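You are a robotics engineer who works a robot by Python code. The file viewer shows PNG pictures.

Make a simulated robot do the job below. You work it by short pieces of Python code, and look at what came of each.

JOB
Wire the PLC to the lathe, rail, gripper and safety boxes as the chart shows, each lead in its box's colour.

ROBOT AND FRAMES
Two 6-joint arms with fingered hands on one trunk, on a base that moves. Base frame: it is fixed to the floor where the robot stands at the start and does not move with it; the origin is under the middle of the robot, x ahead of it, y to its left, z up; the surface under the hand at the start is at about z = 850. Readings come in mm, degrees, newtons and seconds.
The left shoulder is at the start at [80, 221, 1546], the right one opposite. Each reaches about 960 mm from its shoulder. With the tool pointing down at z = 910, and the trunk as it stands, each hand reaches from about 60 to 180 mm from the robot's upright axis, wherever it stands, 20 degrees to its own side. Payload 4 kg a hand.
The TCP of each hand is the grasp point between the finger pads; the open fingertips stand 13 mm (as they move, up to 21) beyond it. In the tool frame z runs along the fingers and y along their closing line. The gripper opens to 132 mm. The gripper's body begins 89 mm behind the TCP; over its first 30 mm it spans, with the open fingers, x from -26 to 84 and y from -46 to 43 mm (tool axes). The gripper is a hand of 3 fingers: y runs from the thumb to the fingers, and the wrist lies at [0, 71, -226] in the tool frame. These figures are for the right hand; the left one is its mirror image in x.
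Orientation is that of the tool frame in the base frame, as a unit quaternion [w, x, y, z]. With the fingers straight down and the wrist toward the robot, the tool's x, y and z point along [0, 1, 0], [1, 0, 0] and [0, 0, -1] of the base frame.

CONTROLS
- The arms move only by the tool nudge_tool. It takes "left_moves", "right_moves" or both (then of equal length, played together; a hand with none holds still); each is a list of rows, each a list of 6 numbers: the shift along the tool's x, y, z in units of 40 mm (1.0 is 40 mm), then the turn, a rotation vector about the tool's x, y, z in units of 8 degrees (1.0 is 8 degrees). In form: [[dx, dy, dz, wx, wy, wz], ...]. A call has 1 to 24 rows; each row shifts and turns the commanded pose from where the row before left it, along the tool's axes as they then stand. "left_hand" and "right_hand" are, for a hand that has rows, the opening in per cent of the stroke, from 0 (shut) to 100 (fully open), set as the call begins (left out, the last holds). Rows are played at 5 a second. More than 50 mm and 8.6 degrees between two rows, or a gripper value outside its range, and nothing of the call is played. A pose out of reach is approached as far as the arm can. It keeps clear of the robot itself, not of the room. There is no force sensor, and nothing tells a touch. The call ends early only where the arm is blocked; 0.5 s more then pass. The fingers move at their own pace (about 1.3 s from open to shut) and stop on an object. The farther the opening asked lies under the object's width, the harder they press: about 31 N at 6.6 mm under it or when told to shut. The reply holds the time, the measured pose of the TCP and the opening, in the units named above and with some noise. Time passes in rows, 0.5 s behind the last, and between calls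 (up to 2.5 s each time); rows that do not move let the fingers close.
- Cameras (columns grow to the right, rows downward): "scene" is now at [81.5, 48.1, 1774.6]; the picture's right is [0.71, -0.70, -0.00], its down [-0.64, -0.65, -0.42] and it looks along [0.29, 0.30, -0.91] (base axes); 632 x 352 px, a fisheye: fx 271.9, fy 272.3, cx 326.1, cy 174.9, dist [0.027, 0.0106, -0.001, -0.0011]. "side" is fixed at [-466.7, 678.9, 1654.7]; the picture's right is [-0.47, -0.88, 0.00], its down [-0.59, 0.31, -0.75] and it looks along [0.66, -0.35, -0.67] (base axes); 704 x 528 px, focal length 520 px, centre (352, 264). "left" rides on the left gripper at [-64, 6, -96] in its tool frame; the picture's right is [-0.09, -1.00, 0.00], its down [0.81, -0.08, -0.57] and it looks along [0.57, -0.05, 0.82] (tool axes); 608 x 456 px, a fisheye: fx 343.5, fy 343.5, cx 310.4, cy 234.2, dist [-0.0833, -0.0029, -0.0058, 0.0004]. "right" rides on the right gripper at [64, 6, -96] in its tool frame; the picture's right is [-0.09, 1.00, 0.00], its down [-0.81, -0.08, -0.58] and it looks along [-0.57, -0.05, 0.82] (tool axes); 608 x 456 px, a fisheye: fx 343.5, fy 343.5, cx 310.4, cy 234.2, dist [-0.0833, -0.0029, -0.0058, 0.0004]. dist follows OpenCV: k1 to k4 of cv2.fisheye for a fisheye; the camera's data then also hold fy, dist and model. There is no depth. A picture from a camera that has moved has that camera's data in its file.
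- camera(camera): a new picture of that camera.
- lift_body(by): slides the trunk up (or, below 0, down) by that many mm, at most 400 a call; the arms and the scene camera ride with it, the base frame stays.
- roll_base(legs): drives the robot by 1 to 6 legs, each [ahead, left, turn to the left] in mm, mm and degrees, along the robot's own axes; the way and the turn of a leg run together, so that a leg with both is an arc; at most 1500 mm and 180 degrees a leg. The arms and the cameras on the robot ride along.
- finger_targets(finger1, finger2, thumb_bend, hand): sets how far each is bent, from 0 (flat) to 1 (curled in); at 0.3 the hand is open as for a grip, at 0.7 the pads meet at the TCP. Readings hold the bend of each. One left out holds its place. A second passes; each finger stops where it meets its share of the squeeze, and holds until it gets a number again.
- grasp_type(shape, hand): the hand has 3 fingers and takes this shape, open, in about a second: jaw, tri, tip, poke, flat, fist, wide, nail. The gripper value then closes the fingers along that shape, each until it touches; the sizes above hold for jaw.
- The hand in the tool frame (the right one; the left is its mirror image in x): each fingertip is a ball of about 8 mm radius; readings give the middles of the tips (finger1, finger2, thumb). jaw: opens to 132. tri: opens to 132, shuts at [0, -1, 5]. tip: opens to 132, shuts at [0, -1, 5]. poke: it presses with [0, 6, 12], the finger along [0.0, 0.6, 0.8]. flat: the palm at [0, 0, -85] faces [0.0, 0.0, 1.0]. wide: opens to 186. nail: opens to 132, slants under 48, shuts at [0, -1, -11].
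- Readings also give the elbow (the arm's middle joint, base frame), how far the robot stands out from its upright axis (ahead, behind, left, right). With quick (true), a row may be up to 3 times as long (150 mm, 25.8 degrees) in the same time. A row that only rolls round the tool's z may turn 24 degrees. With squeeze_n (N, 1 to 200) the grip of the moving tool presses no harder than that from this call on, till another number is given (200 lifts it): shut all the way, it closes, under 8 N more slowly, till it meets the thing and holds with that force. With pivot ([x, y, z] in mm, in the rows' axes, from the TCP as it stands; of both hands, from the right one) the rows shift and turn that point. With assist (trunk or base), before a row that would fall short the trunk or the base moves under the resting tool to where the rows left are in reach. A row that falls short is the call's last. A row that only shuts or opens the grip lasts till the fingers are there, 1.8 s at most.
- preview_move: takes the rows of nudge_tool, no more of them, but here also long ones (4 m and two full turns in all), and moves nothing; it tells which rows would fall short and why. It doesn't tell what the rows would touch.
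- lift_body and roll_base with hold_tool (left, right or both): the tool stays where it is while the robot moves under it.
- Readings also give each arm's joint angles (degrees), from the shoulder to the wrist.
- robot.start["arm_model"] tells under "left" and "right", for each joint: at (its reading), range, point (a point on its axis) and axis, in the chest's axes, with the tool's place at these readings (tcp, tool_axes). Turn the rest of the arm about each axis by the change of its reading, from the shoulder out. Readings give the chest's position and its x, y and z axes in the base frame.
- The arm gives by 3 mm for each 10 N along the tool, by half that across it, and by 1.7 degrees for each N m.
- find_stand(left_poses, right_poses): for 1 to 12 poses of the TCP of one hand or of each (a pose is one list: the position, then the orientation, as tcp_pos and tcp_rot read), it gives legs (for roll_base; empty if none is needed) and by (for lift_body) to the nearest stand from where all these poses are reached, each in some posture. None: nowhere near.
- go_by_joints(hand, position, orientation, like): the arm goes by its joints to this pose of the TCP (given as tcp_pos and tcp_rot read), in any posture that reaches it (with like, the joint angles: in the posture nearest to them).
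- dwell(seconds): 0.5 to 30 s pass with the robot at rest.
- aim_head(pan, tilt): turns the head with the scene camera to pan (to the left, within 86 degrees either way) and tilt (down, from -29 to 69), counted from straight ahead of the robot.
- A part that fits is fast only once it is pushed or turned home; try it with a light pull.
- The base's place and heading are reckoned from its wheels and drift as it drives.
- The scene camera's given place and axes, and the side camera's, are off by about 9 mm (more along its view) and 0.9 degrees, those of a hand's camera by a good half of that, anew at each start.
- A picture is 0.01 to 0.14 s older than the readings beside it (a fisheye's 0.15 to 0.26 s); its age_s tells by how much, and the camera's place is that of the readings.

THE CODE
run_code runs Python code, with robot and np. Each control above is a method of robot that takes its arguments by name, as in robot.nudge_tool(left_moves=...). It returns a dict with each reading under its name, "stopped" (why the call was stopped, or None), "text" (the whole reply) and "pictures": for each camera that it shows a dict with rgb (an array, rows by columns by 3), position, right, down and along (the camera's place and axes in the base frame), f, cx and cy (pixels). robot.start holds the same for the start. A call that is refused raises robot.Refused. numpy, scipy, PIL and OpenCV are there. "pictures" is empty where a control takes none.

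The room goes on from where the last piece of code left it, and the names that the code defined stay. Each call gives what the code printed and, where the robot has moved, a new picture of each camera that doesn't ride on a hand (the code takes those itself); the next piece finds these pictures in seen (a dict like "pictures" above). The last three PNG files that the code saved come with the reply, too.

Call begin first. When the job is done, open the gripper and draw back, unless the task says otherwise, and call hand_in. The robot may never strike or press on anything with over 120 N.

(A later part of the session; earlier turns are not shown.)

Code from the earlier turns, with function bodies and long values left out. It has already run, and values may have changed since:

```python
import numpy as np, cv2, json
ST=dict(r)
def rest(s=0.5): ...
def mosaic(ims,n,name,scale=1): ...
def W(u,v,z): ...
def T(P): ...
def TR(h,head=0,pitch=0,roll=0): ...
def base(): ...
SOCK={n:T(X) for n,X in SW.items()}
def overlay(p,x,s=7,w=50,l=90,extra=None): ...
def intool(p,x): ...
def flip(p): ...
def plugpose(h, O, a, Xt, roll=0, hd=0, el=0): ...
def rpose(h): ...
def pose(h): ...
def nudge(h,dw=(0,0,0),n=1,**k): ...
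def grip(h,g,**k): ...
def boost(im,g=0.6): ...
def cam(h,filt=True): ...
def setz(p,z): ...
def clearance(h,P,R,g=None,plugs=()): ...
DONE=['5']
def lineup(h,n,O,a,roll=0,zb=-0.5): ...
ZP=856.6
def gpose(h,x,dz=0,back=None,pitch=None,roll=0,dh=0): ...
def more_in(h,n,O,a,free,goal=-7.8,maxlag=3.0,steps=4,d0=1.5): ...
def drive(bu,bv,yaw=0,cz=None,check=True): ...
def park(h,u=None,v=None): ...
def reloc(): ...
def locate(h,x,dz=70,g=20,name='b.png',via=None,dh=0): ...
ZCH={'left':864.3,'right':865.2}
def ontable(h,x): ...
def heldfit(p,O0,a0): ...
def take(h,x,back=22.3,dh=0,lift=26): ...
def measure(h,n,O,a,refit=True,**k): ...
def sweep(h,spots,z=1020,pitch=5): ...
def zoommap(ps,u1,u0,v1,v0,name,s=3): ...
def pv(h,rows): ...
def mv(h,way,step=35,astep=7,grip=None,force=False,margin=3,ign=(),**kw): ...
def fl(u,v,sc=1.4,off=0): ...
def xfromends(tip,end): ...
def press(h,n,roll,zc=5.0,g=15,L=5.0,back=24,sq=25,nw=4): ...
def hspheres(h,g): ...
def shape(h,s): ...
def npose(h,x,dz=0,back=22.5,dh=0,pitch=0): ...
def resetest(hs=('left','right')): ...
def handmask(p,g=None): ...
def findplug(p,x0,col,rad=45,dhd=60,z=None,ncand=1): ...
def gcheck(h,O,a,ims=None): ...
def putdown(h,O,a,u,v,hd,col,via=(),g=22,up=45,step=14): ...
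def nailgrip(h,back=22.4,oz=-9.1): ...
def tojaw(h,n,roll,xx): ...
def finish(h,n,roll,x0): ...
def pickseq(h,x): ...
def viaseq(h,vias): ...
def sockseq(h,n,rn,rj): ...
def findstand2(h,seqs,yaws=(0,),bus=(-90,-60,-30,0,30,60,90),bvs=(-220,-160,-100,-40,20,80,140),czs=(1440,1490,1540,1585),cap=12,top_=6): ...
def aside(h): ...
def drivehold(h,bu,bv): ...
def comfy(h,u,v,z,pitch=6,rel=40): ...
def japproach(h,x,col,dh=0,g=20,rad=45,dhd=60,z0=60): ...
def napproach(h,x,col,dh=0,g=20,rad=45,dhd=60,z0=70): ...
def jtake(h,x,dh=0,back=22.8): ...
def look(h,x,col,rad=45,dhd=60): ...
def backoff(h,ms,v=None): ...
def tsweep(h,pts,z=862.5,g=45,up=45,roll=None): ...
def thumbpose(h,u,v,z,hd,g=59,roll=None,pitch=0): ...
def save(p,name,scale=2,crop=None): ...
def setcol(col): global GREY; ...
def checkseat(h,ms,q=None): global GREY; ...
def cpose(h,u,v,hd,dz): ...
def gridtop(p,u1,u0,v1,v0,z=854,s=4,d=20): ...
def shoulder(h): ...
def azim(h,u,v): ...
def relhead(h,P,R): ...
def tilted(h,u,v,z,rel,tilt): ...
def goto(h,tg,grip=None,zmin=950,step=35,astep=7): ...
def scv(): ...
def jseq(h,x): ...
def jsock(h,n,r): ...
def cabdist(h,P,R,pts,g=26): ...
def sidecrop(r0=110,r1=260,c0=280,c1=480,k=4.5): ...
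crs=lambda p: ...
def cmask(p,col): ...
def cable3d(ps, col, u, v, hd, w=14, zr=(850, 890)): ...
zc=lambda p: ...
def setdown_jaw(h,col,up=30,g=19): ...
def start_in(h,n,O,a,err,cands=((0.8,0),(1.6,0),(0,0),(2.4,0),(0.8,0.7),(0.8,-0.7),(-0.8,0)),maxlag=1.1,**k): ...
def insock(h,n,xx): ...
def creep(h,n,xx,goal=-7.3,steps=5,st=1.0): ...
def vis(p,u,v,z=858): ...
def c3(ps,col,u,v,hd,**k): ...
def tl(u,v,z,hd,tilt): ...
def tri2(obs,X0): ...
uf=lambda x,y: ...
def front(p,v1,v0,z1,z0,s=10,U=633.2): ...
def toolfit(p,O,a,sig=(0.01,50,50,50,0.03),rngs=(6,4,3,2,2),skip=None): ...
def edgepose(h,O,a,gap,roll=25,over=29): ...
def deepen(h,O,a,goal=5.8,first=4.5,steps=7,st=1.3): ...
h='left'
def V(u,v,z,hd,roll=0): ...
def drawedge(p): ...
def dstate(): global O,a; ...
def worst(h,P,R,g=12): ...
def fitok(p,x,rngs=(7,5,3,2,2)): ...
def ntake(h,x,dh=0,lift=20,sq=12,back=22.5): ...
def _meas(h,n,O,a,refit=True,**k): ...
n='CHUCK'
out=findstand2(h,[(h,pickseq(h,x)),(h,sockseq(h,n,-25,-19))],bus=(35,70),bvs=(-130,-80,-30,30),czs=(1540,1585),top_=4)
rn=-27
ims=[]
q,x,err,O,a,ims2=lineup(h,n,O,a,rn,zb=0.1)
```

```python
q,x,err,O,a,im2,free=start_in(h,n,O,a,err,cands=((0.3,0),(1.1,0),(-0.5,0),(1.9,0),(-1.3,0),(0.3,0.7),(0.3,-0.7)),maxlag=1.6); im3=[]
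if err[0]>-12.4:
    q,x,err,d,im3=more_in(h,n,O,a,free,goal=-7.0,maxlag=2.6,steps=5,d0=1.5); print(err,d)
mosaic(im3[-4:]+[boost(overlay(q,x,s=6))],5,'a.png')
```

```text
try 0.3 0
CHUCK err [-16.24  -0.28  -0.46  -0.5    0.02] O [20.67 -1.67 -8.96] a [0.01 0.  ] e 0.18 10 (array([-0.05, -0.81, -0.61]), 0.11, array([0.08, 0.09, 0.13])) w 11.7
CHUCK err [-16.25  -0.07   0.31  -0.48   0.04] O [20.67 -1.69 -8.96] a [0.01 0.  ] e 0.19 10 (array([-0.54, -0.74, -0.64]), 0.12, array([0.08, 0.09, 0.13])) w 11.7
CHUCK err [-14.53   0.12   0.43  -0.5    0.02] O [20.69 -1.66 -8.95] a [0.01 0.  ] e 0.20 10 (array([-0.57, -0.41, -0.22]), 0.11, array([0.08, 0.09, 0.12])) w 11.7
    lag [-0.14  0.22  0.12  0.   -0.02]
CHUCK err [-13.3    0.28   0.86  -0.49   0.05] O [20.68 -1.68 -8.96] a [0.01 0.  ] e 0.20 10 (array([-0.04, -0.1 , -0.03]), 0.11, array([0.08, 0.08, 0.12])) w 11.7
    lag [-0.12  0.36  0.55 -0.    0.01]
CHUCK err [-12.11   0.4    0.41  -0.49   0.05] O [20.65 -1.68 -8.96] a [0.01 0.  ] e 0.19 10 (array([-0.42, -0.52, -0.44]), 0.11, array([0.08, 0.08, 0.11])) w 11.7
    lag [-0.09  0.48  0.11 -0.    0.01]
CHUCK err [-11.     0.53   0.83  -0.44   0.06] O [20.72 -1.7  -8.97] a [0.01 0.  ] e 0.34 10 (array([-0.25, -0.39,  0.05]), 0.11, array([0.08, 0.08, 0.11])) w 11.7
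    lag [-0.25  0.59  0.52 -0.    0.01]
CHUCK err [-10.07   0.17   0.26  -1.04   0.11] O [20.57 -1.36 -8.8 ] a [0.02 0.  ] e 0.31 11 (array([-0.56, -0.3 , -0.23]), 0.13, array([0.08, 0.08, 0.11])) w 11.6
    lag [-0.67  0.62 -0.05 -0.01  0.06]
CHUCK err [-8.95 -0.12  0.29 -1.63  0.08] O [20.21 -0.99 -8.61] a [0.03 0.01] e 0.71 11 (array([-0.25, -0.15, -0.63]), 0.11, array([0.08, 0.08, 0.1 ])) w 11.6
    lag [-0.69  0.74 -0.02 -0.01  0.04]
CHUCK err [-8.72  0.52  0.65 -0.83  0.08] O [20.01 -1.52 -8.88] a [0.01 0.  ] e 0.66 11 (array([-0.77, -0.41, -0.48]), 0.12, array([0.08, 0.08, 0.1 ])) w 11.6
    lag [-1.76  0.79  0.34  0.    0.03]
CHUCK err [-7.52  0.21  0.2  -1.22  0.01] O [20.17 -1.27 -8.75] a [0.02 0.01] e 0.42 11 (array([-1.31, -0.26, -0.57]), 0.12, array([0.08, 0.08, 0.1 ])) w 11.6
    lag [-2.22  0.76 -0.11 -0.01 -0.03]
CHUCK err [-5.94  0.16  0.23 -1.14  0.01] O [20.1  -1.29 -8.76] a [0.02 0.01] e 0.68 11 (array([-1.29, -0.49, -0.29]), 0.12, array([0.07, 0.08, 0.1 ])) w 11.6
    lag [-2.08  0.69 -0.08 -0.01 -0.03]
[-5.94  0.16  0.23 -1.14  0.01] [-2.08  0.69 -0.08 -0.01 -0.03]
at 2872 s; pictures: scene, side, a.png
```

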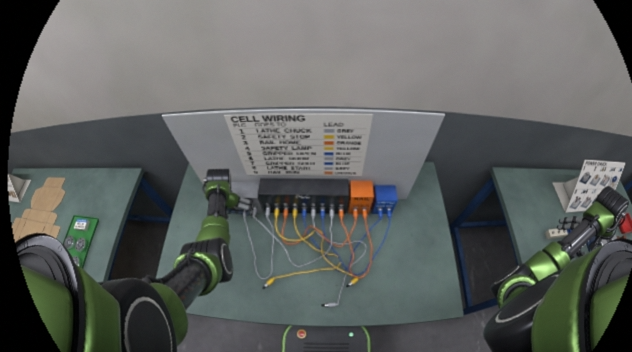

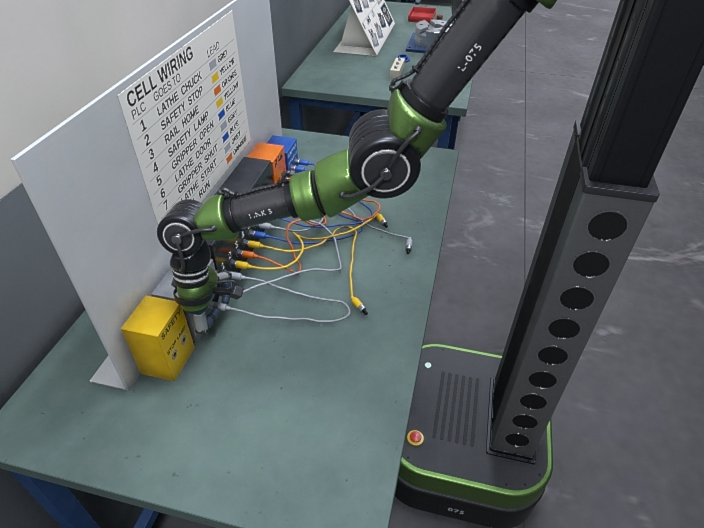

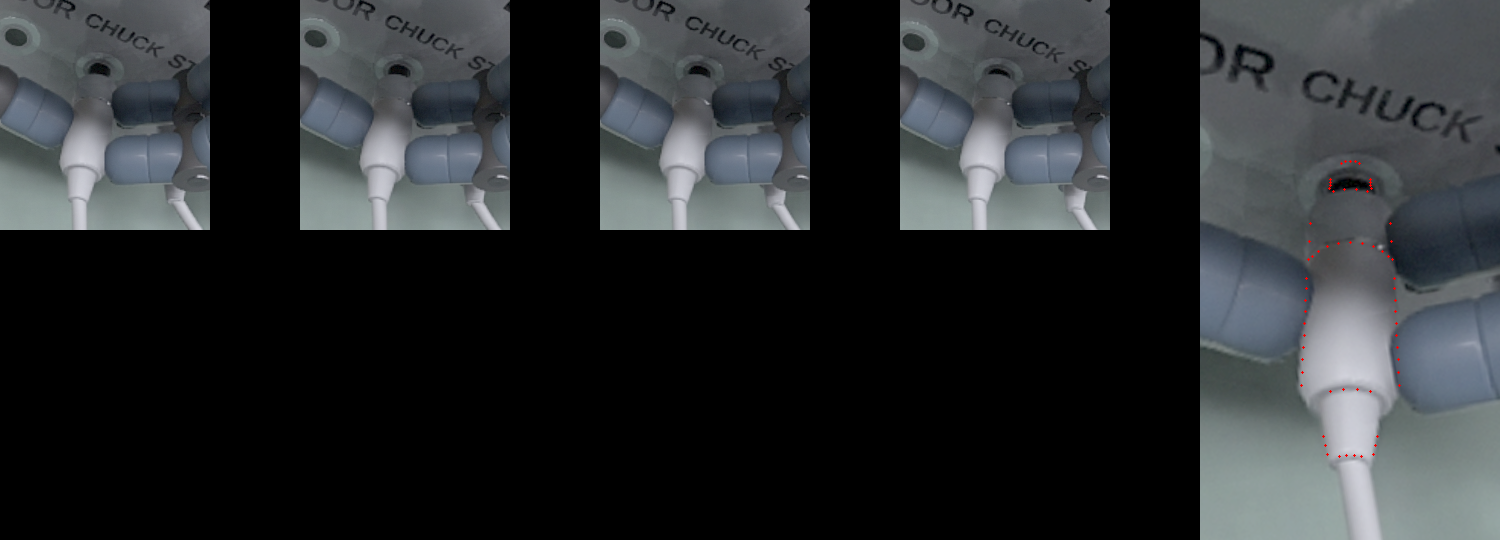

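```python
nudge(h,(min(0,d[0]+0.3),d[1]*.7,d[2]*.7),contact=True)
x1,im=tojaw(h,n,-20,np.r_[SOCK[n]+[err[0],0,0],0,1])
q,xx,O,a,free,ims=finish(h,n,-20,x1); mosaic([im]+ims,6,'a.png'); print(DONE)
```

```text
let go [-6.01  0.12  0.24 -0.94 -0.85] 0.34
free plug [-5.7   0.08  0.08 -0.88 -0.28] 0.25
before closing [-5.64  0.14  0.04 -0.84 -0.14] 0.24 (array([23.13,  0.07,  7.14]), array([ 1.  , -0.02,  0.08]))
closed [-5.61  0.28  0.08 -2.63 -0.45] 0.13 [23.23  0.01  6.54] [1.   0.01 0.09] 12.9
  plug [-5.6   0.3  -0.48  0.84 -0.11] e 0.10 slip -0.45 lag [-3.54 -0.45 -1.03] w 12.8 9
  plug [-3.99  0.34 -0.93 -0.02 -0.36] e 0.13 slip -1.04 lag [-4.08 -0.2  -1.37] w 12.7 9
  plug [-1.39  0.89 -0.38  0.66 -0.25] e 0.10 slip -0.87 lag [-3.85 -0.41 -0.87] w 12.6 11
  plug [ 0.15  0.73 -0.49  0.83 -0.09] e 0.08 slip -0.93 lag [-3.71 -1.01 -1.04] w 12.8 11
  plug [ 0.36  0.45 -0.81  0.46 -0.3 ] e 0.11 slip -1.07 lag [-4.94 -1.07 -1.28] w 13.4 11
  plug [ 0.48  0.87 -0.52  0.97  0.18] e 0.09 slip -0.22 lag [ 0.44 -0.31 -0.28] w 13.4 11
  plug [ 0.03  0.3  -1.35  0.31 -0.27] e 0.12 slip -1.19 lag [-4.26 -0.45 -0.93] w 13.4 11
SEATED CHUCK [-0.79 -0.    0.02 -0.03 -0.01] 0.25
['5', 'OPEN', '6', '7', 'SHUT', '4', '3', 'HOME', '8', '9', 'RUN', '2', '1', 'START', 'CHUCK']
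at 2912 s; pictures: scene, side, a.png
```

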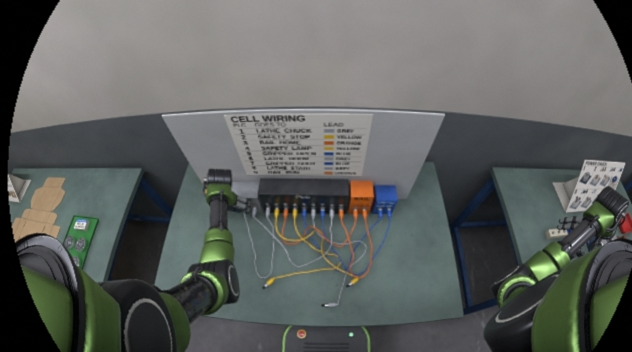

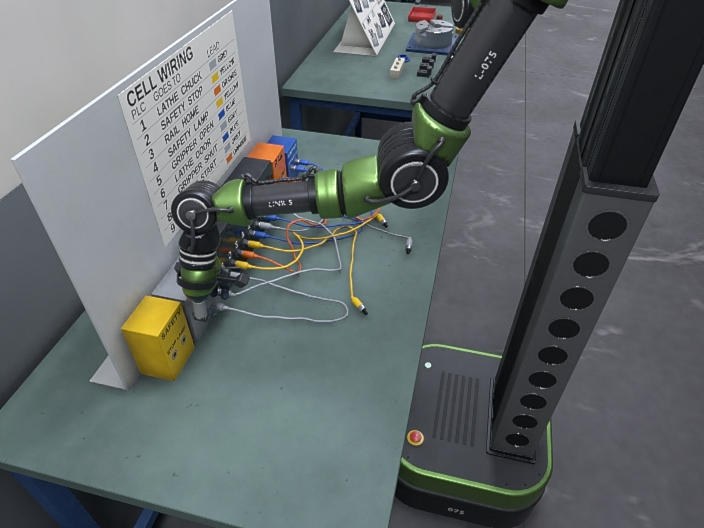

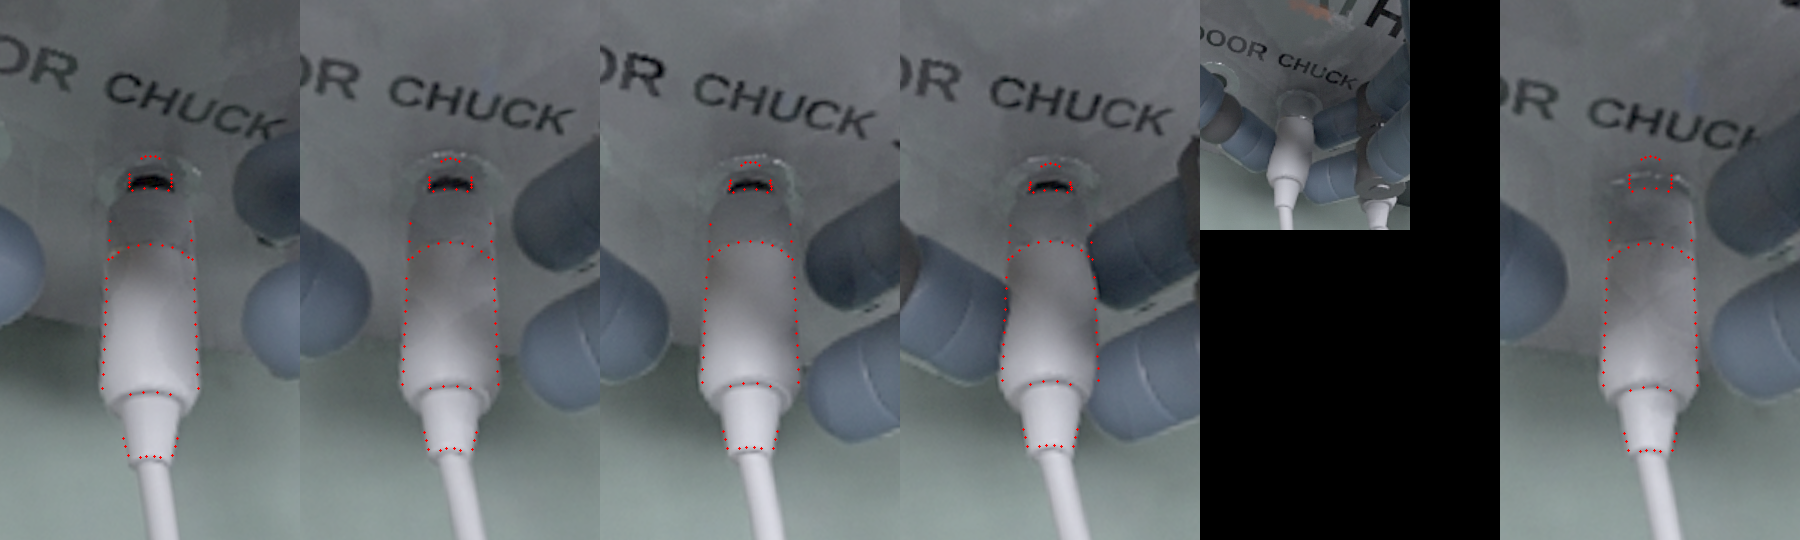

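```python
im=backoff(h,['CHUCK','START','1'],v=160); save(im,'b.png',1.5)
```

```text
seat {'CHUCK': (-0.68, 0.19), 'START': (0.2, 0.27), '1': (-0.19, 0.34)}
at 2916 s; pictures: scene, side, b.png
```

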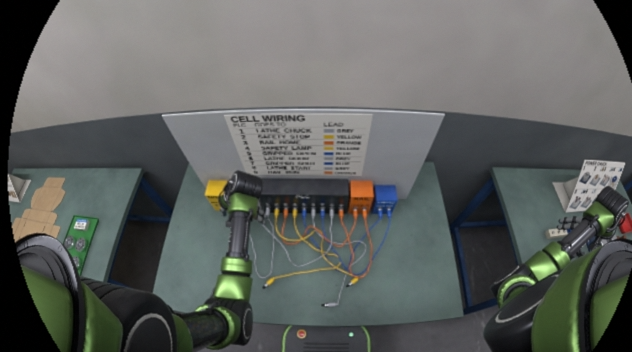

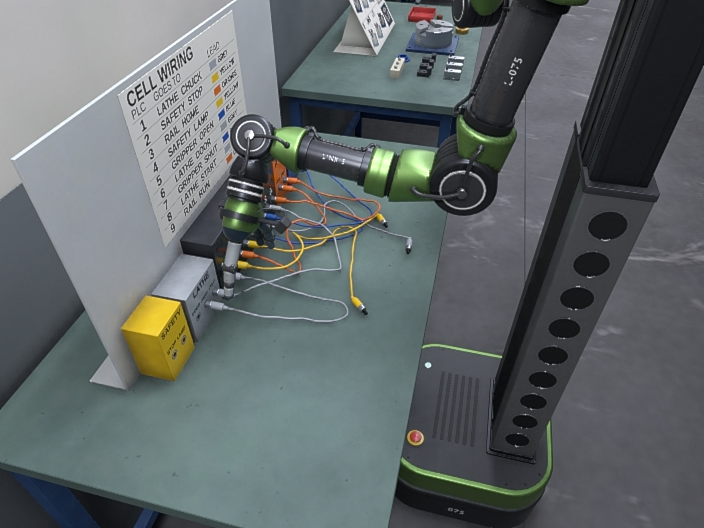

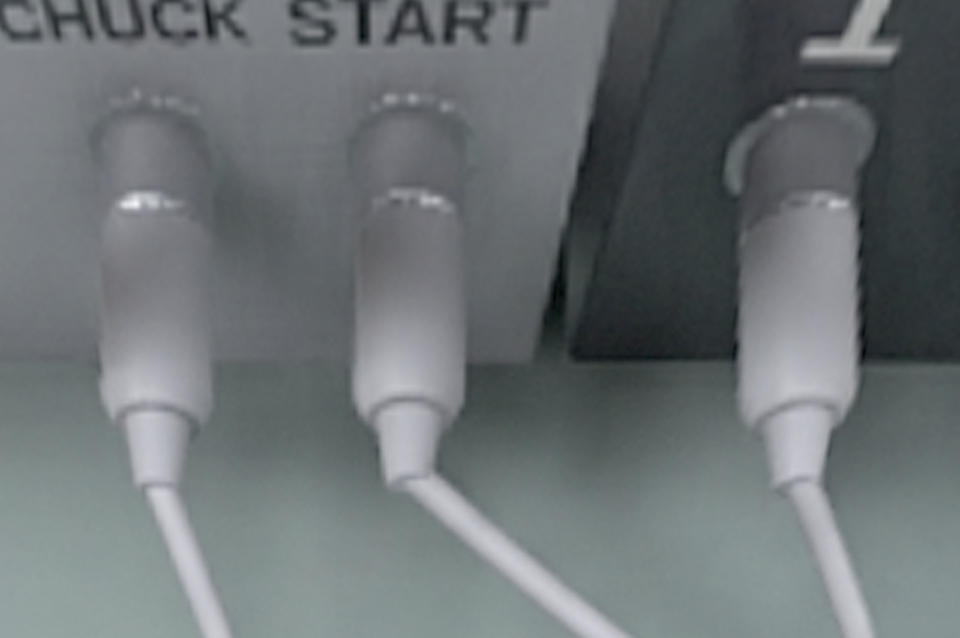

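```python
setcol('g'); goto(h,(W(570,200,965),TR(h,0,8)),grip=15)
q,xx,ims=press(h,'CHUCK',-20,L=6.2,nw=3); mosaic(ims,5,'a.png')
im=backoff(h,['CHUCK','START','1'],v=160); save(im,'b.png',1.5)
```

```text
before CHUCK [-0.87  0.09 -0.01 -0.1   0.01] 0.25 11
at grip, off [-0.04  0.24 -0.41]
closed [23.3  -0.31  6.36] [1.   0.   0.09] 11.4 [-0.17 -0.42 -0.27]
  plug [-0.06  0.34 -0.36  0.97 -0.28] e 0.13 slip 0.47 lag [-3.29 -0.51 -0.5 ] w 11.5 11
  plug [-0.06  0.55 -0.19  0.62 -0.4 ] e 0.11 slip 0.20 lag [-5.   -0.7  -0.27] w 11.3 11
  plug [-0.16  0.54 -0.44  0.34 -0.71] e 0.11 slip -0.16 lag [-5.92 -0.78 -0.4 ] w 11.2 11
after CHUCK [-0.29 -0.01  0.02 -0.   -0.02] 0.27
seat {'CHUCK': (-0.19, 0.19), 'START': (0.16, 0.26), '1': (-0.09, 0.34)}
at 2941 s; pictures: scene, side, a.png, b.png
```

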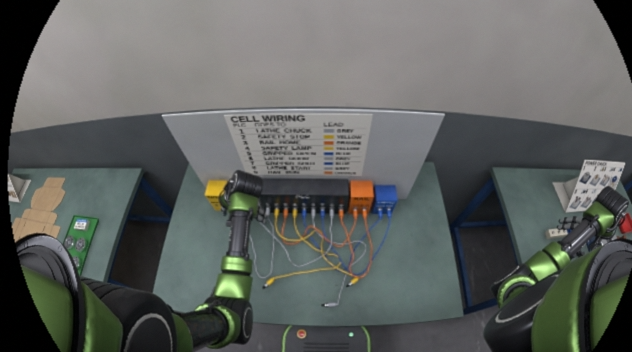

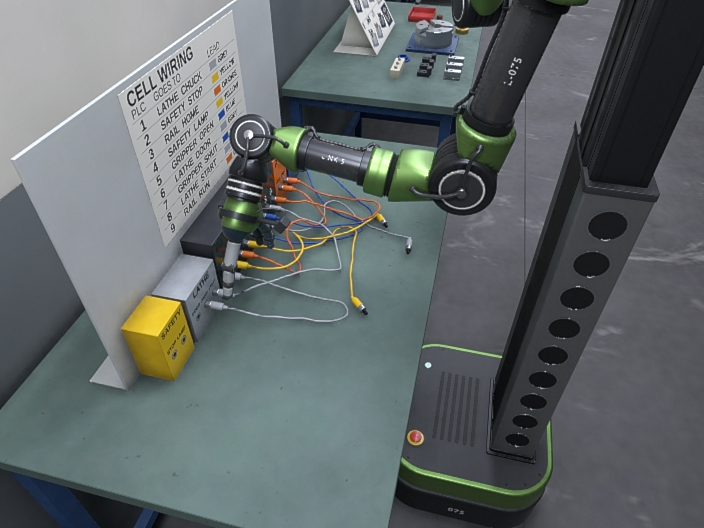

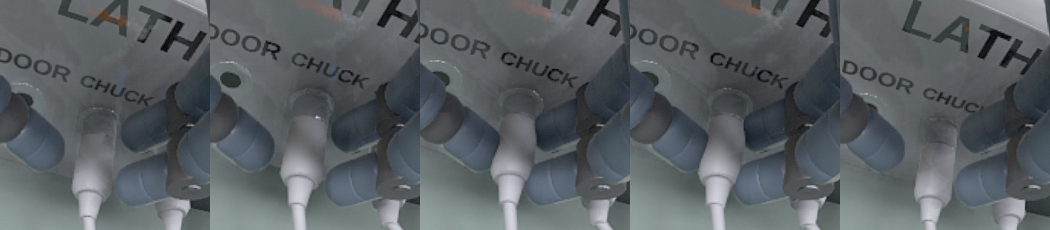

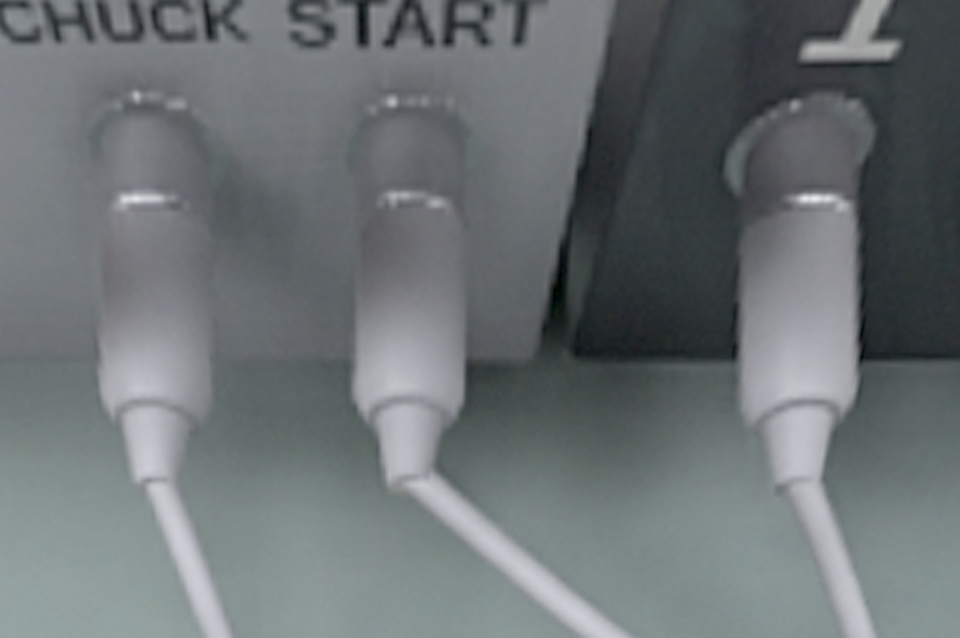

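```python
ps=sweep(h,[(480,170),(480,40),(470,-90),(430,-200),(350,-210),(340,-100),(350,10),(350,110)],z=1010)
zoommap(ps,640,205,260,-330,'a.png',s=2.8)
```

```text
at 2956 s; pictures: scene, side, a.png
```

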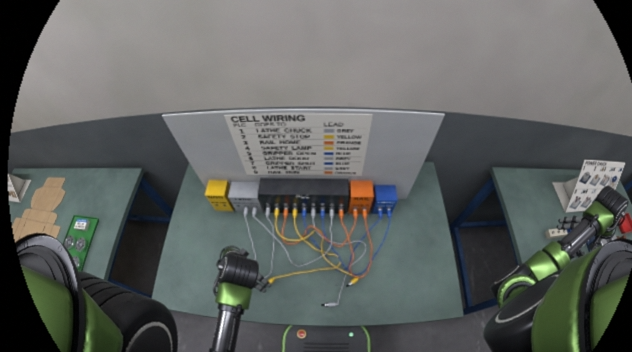

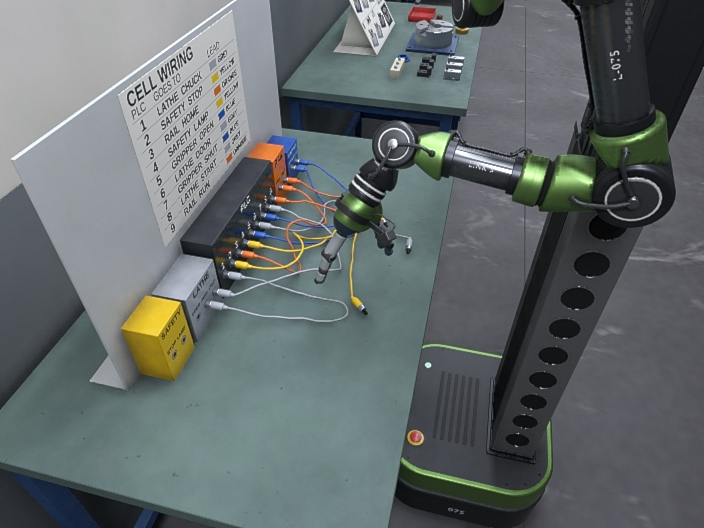

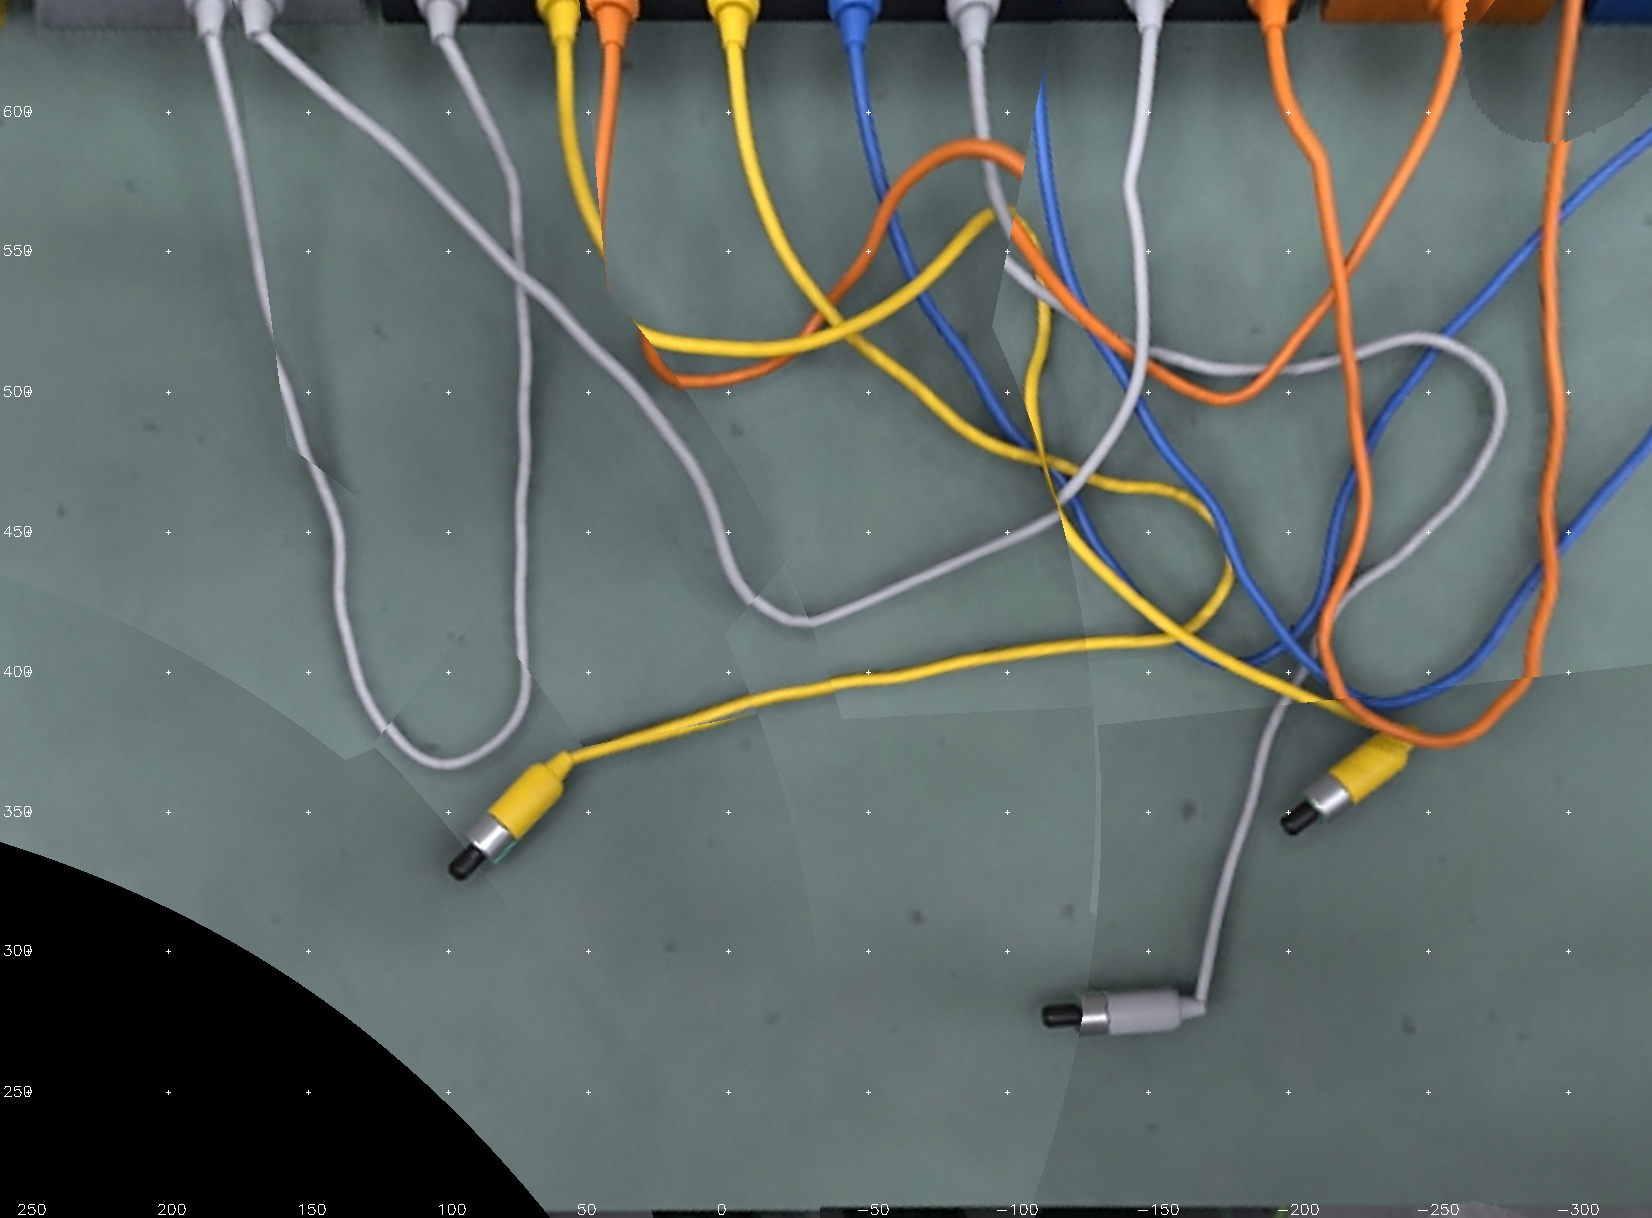

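```python
setcol('y'); x=np.array([351,-210,ZP,124,0.])
for p in ps[3:6]:
    try: y,s_=findplug(p,x,'y',20,25); y,e=fitok(p,y); print(y,round(s_,2),round(e,2))
    except RuntimeError as e: print(e)
for (u,v,hd) in ((376,-250,90),(392,-217,30),(396,-200,60)):
    try: print(u,v,c3(ps,'o' if v<-210 else 'y',u,v,hd))
    except Exception as e: print(e)
def rg(x,dz,back=12): return gpose(h,x,dz,back=back,dh=180)
seq=[rg(x,60),rg(x,0),rg([320,-200,ZP,130,0],10),rg([320,-100,ZP,135,0],100),rg([330,100,ZP,150,0],120),rg([335,320,ZP,168,0],40),rg([335,320,ZP,168,0],0)]
out=findstand2(h,[(h,seq)],bus=(-30,0,35,70),bvs=(-175,-130,-80,-30),czs=(1490,1540,1585),top_=6); print(base(),ZCH)
```

```text
[ 350.92 -207.99  856.6   126.83   -0.  ] 1.51 0.33
[ 350.82 -207.33  856.6   126.91   -0.  ] 1.61 0.31
[ 350.96 -206.83  856.6   127.02    0.  ] 1.67 0.36
376 -250 (4, array([ 374.3, -250. ,  876.4,    3.5,    0.3]))
392 -217 (6, array([ 391.8, -216.7,  859.1,    2.2,    0.3]))
396 -200 (6, array([ 394.3, -199. ,  860.5,    1.8,    0.1]))
([18.1], (35, -130, 0, 1585))
([12.5], (35, -130, 0, 1540))
([21.3], (0, -130, 0, 1585))
([14.6], (70, -130, 0, 1585))
([22.7], (35, -175, 0, 1585))
([15.6], (0, -130, 0, 1540))
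[  34.45 -132.85    0.19 1585.5 ] {'left': 864.3, 'right': 865.2}
at 2956 s; pictures: none, as the robot has not moved
```

```python
x=np.array([350.9,-207.5,ZP,127,0.])
goto(h,rg(x,55),grip=17); x,p=look(h,x,'y',20,25)
mv(h,rg(x,28),step=15); rest(); p=cam(h); x,e=fitok(p,x); print(x,e,intool(p,x))
save(flip(p),'a.png',2)
```

```text
look [ 351.06 -206.69  856.6   127.01    0.  ] score 1.67 e 0.27
[ 351.14 -206.95  856.6   126.92    0.  ] 0.33093339837831803 (array([-13.61,   0.2 ,  35.34]), array([-1.  , -0.  , -0.05]))
at 2960 s; pictures: scene, side, a.png
```

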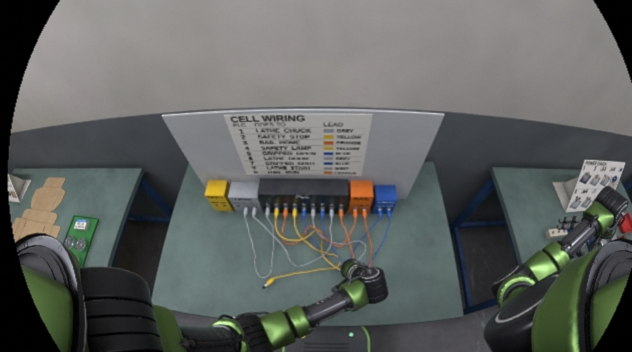

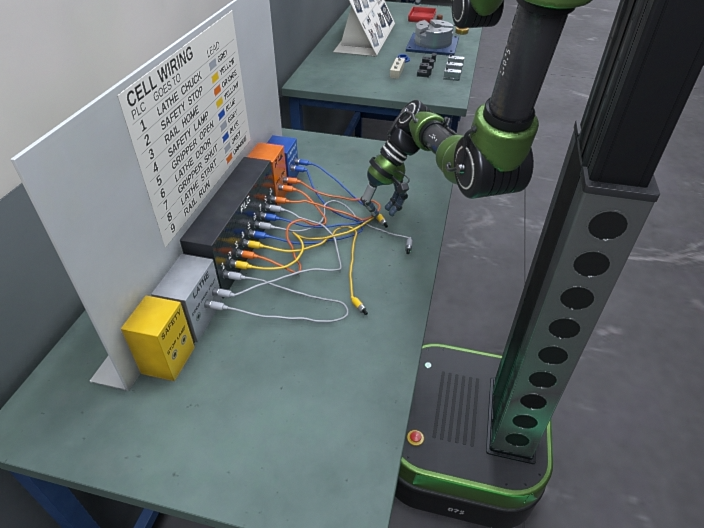

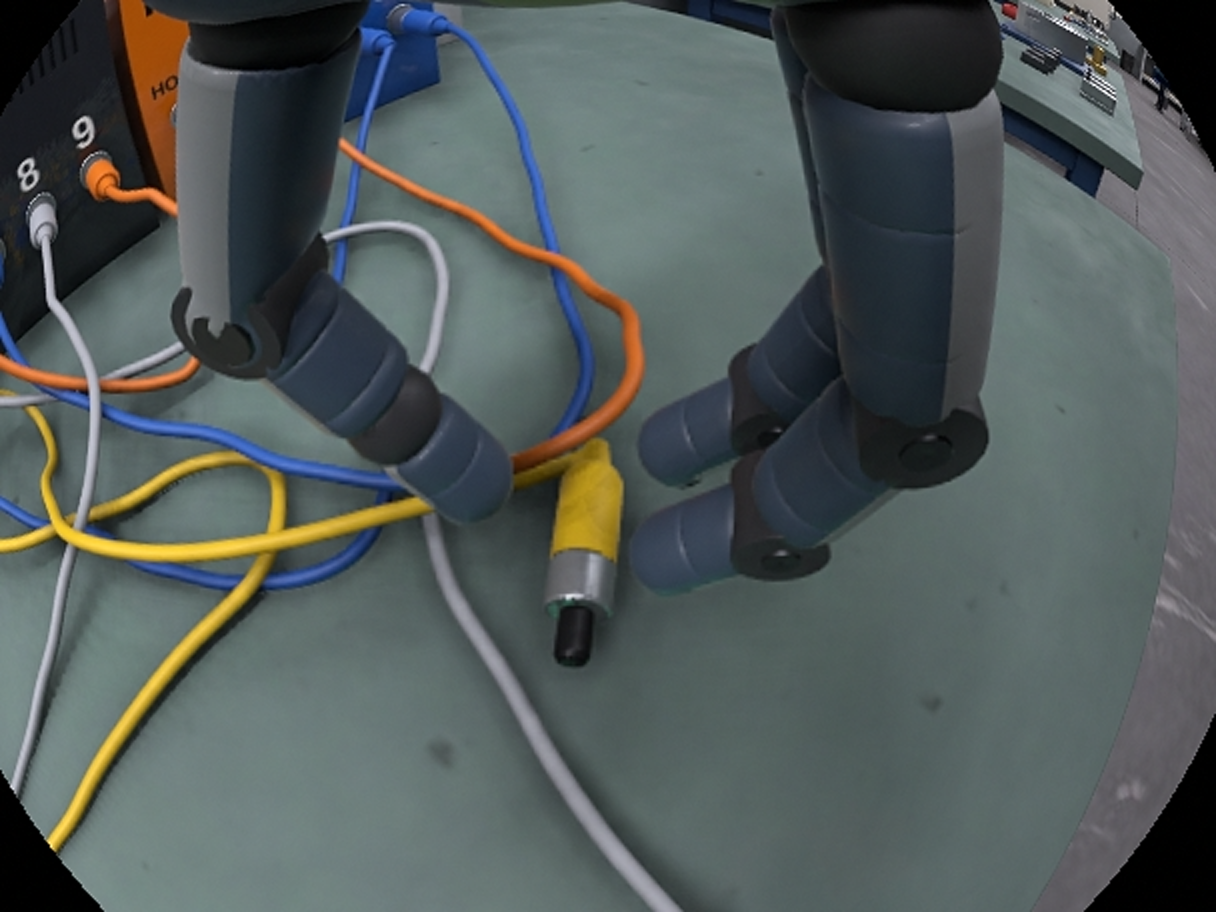

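```python
bk=14.5; ims=[]
mv(h,rg(x,9,bk),step=10,margin=1); rest(); p=cam(h); x,e=fitok(p,x,(5,3,2,2)); print(intool(p,x)); ims.append(overlay(p,x))
P,R=rg(x,0,bk); P[2]=ZCH[h]-1.2; mv(h,(P,R),step=4,contact=True,margin=0); rest()
p=setz(cam(h,False),ZCH[h]); x,e=fitok(p,x,(5,3,2,2)); O,a=intool(p,x); print(O,a,e,T(rpose(h)[0])); ims.append(overlay(p,x))
if T(rpose(h)[0])[2]<ZCH[h]+2.2 and abs(O[1])<3:
    nudge(h,(0,0,-1),contact=True); grip(h,0,squeeze_n=10); rest(); print('w',ST[h+'_grip_width'])
    nudge(h,(0,0,7),n=2,contact=True); nudge(h,(-38,4,0),n=5); rest(); resetest([h]); print('w',ST[h+'_grip_width'])
p=cam(h); mosaic(ims,2,'b.png'); save(flip(p),'a.png',2)
```

```text
(array([-14.65,  -0.14,  16.53]), array([-1.  , -0.  , -0.05]))
[-15.79  -0.42   6.92] [-1.    0.   -0.05] 0.37261569559397784 [ 360.13 -218.87  864.6 ]
w 12.5
w 11.6
at 2968 s; pictures: scene, side, b.png, a.png
```

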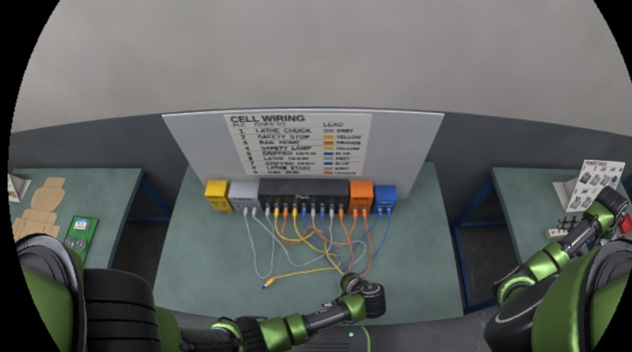

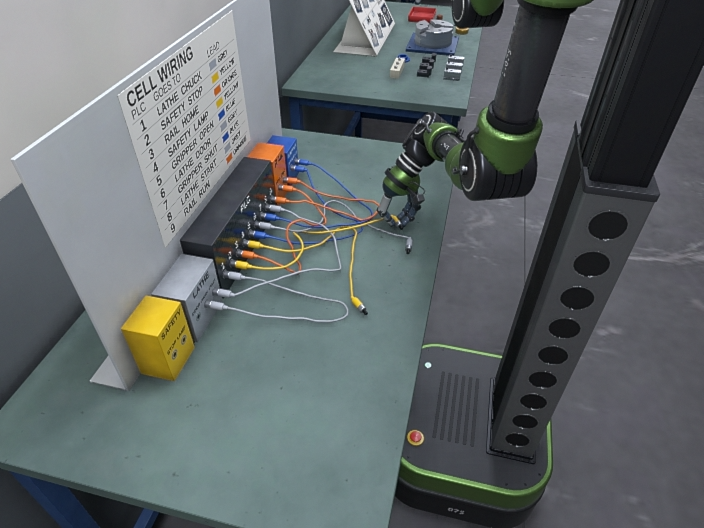

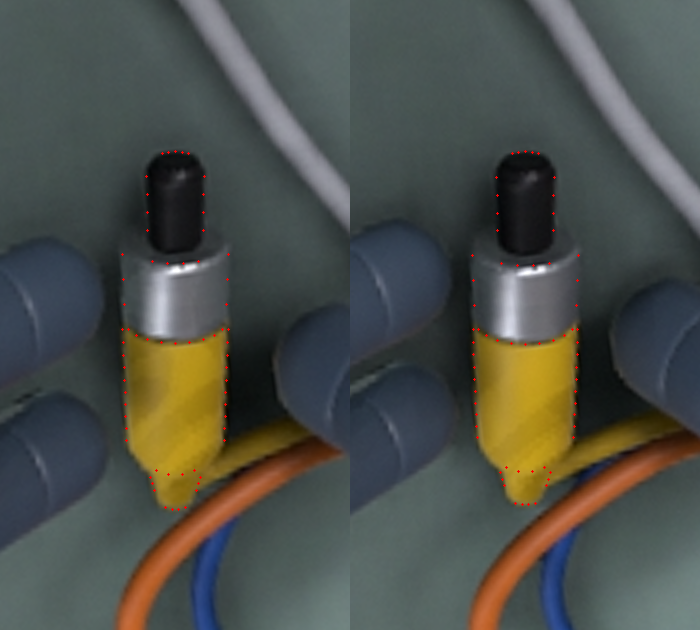

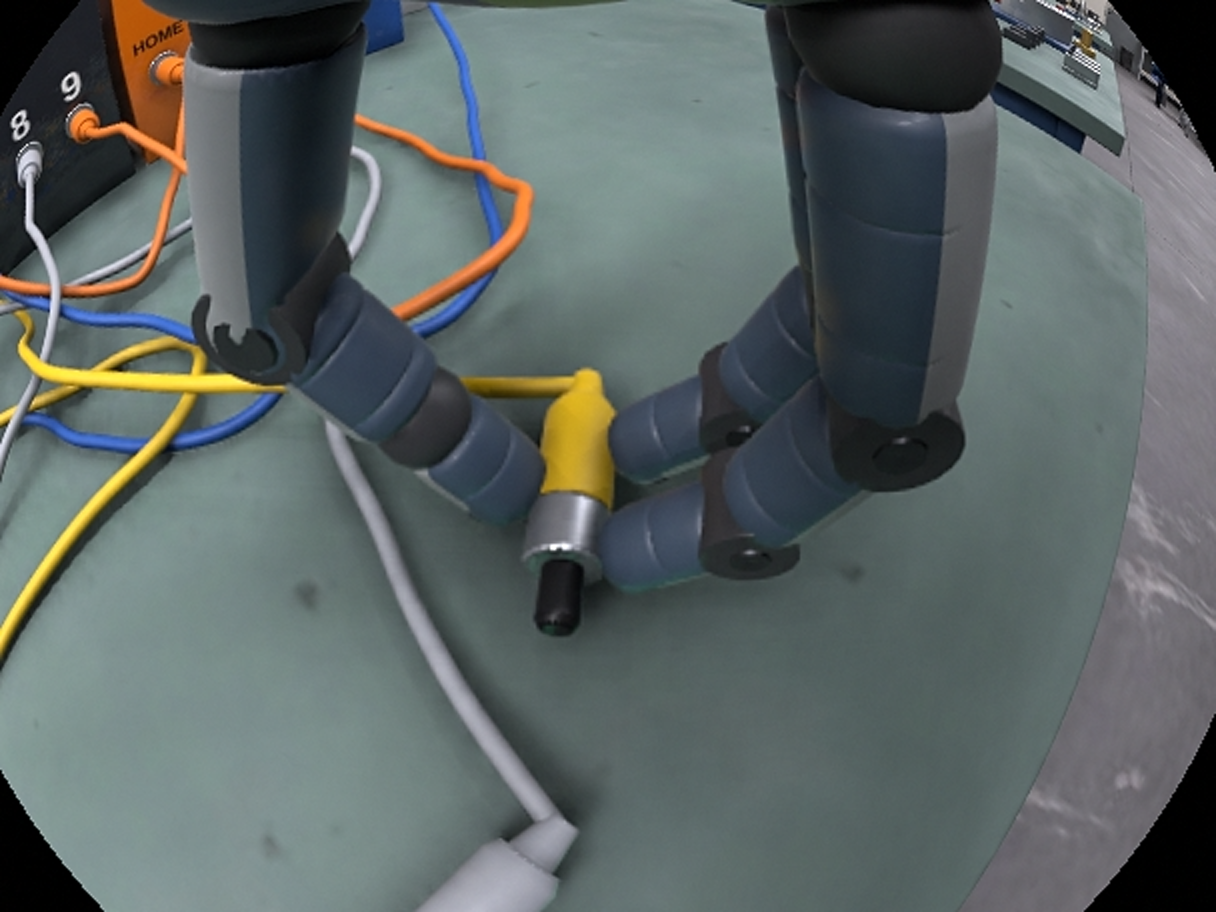

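```python
def rgw(u,v,z,hd): return rg([u,v,ZP,hd,0],z-ZP,bk)
sc=[]
for w in ([rgw(310,-190,905,130),rgw(295,-100,965,135)],[rgw(285,20,990,145)],[rgw(290,160,990,158)],[rgw(305,300,950,170)]):
    mv(h,w,step=20,astep=5); rest(); print(ST[h+'_grip_width'],T(pose(h)[0])); sc.append(sidecrop(180,400,200,450,3.2))
    if ST[h+'_grip_width']<8.5: break
mosaic(sc,2,'a.png')
```

```text
11.6 [ 305.23 -109.65  972.47]
11.9 [296.29  11.17 998.35]
11.9 [303.43 153.93 998.72]
Traceback (most recent call last):
  File "code353", line 4, in <module>
    mv(h,w,step=20,astep=5); rest(); print(ST[h+'_grip_width'],T(pose(h)[0])); sc.append(sidecrop(180,400,200,450,3.2))
    ~~^^^^^^^^^^^^^^^^^^^^^
  File "code80", line 14, in mv
    if bad: raise RuntimeError('preview: '+t.split('\n')[0])
            ^^^^^^^^^^^^^^^^^^^^^^^^^^^^^^^^^^^^^^^^^^^^^^^^
RuntimeError: preview: left hand would fall short: row 3, 4, 5, 6, 7, 8 (row 3: the arm would meet the robot's body; short by 14.0 mm and 1.0 degrees; another posture of the arm reaches the last pose; with assist the robot looks for a place from which the rows are in reach)
at 2976 s; pictures: scene, side
```

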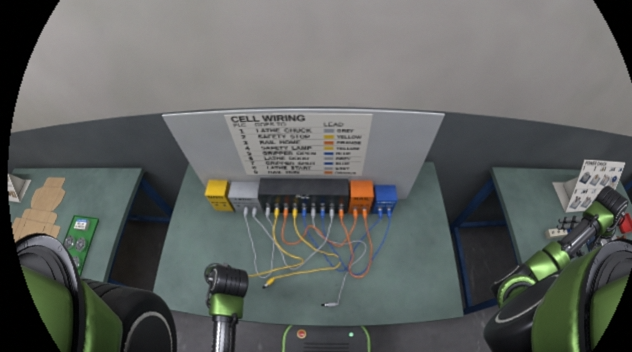

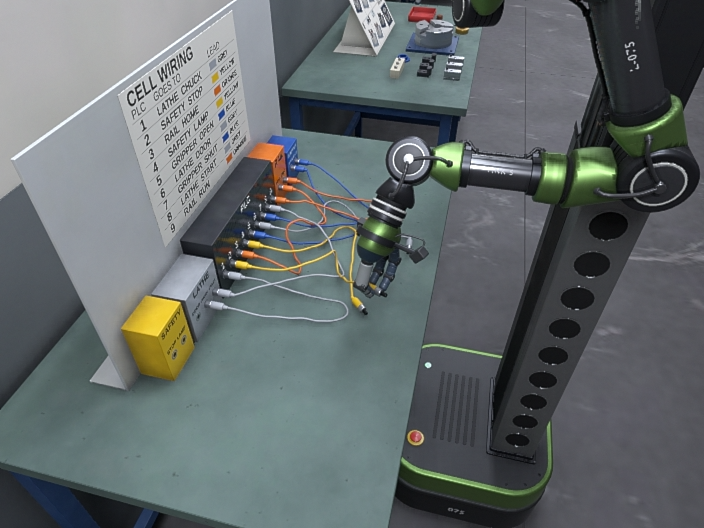

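```python
sc=[]
for w in ([rgw(360,190,985,160),rgw(365,280,960,165)],[rgw(350,390,915,168)]):
    mv(h,w,step=20,astep=5); rest(); print(ST[h+'_grip_width'],T(pose(h)[0])); sc.append(sidecrop(200,450,180,450,3))
    if ST[h+'_grip_width']<8.5: break
mosaic(sc,2,'a.png')
```

```text
11.9 [378.42 275.6  967.66]
10.8 [362.78 387.04 923.39]
at 2982 s; pictures: scene, side, a.png
```

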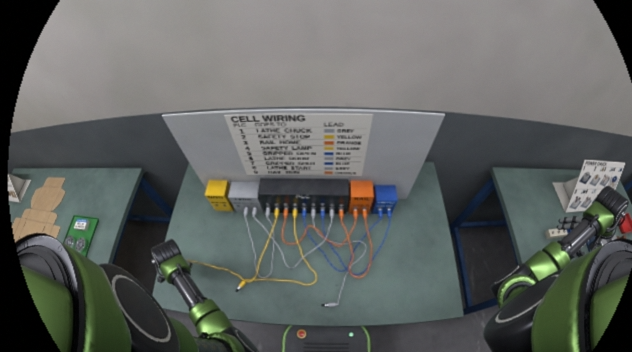

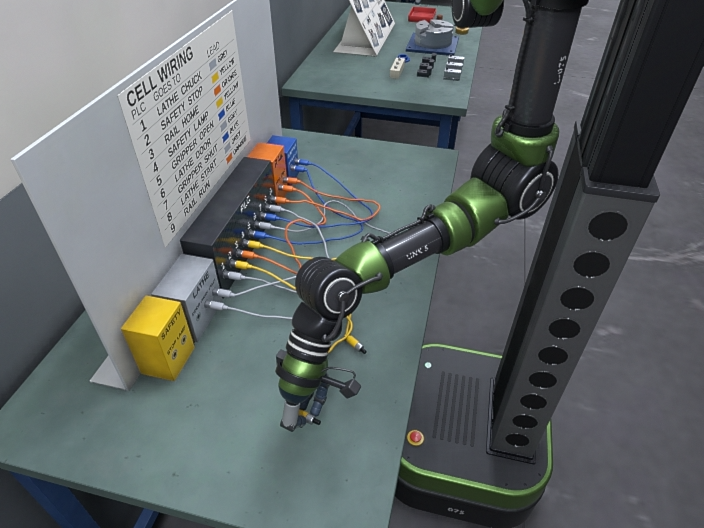

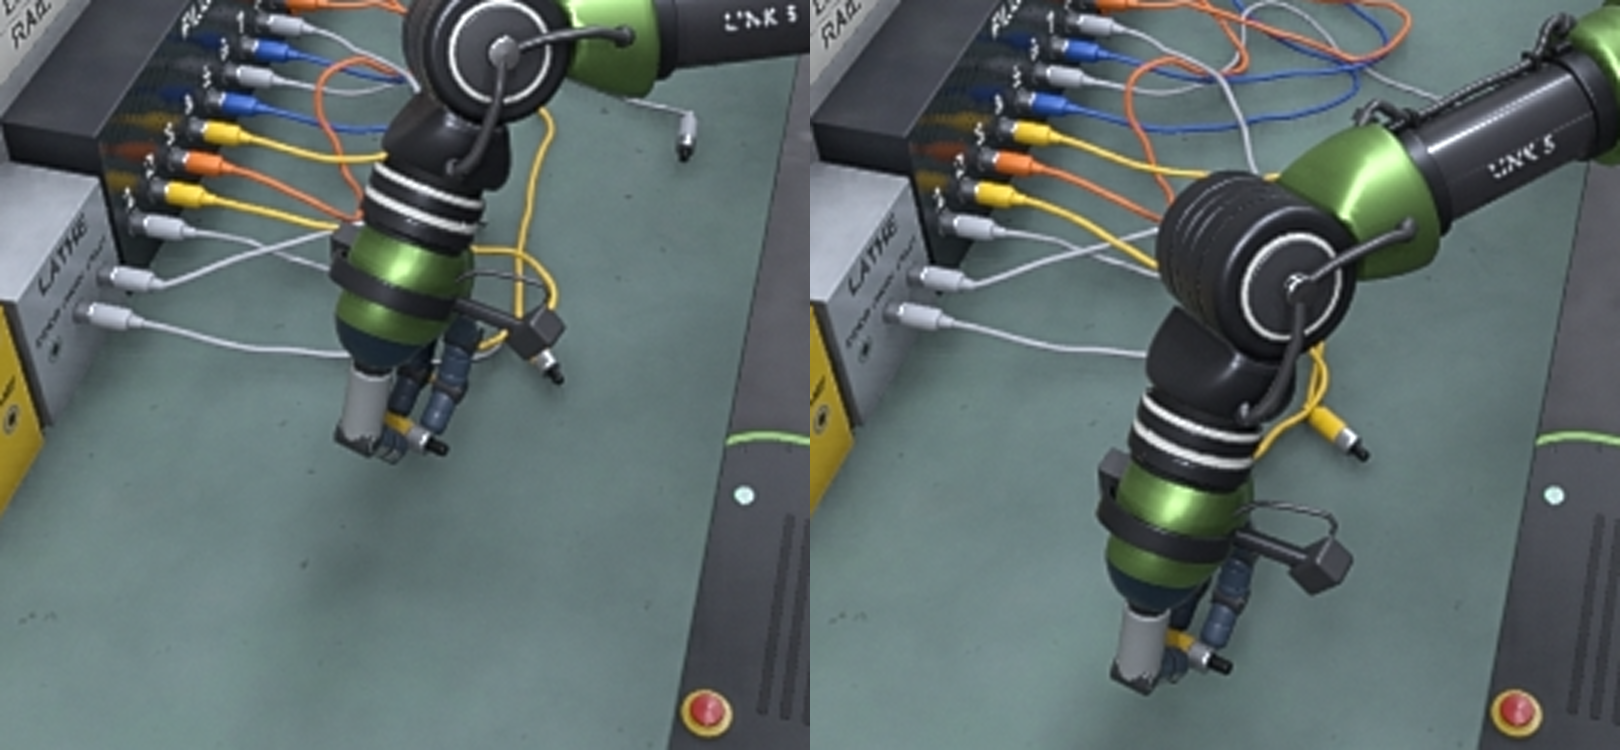

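```python
sc=[]
def scenecrop(r0,r1,c0,c1,k):
    p=cam('scene'); return cv2.resize(np.asarray(p['rgb'])[r0:r1,c0:c1].astype(np.uint8),None,fx=k,fy=k,interpolation=cv2.INTER_CUBIC)
sc.append(scenecrop(190,320,150,400,4))
for w in ([rgw(420,400,1010,168)],[rgw(490,470,1020,170)]):
    mv(h,w,step=18,astep=5); rest(); print(ST[h+'_grip_width'],T(pose(h)[0])); sc.append(scenecrop(190,320,150,400,4))
    if ST[h+'_grip_width']<8.5: break
mosaic(sc,2,'a.png')
```

```text
0.0 [ 433.55  397.5  1018.49]
at 2985 s; pictures: scene, side, a.png
```

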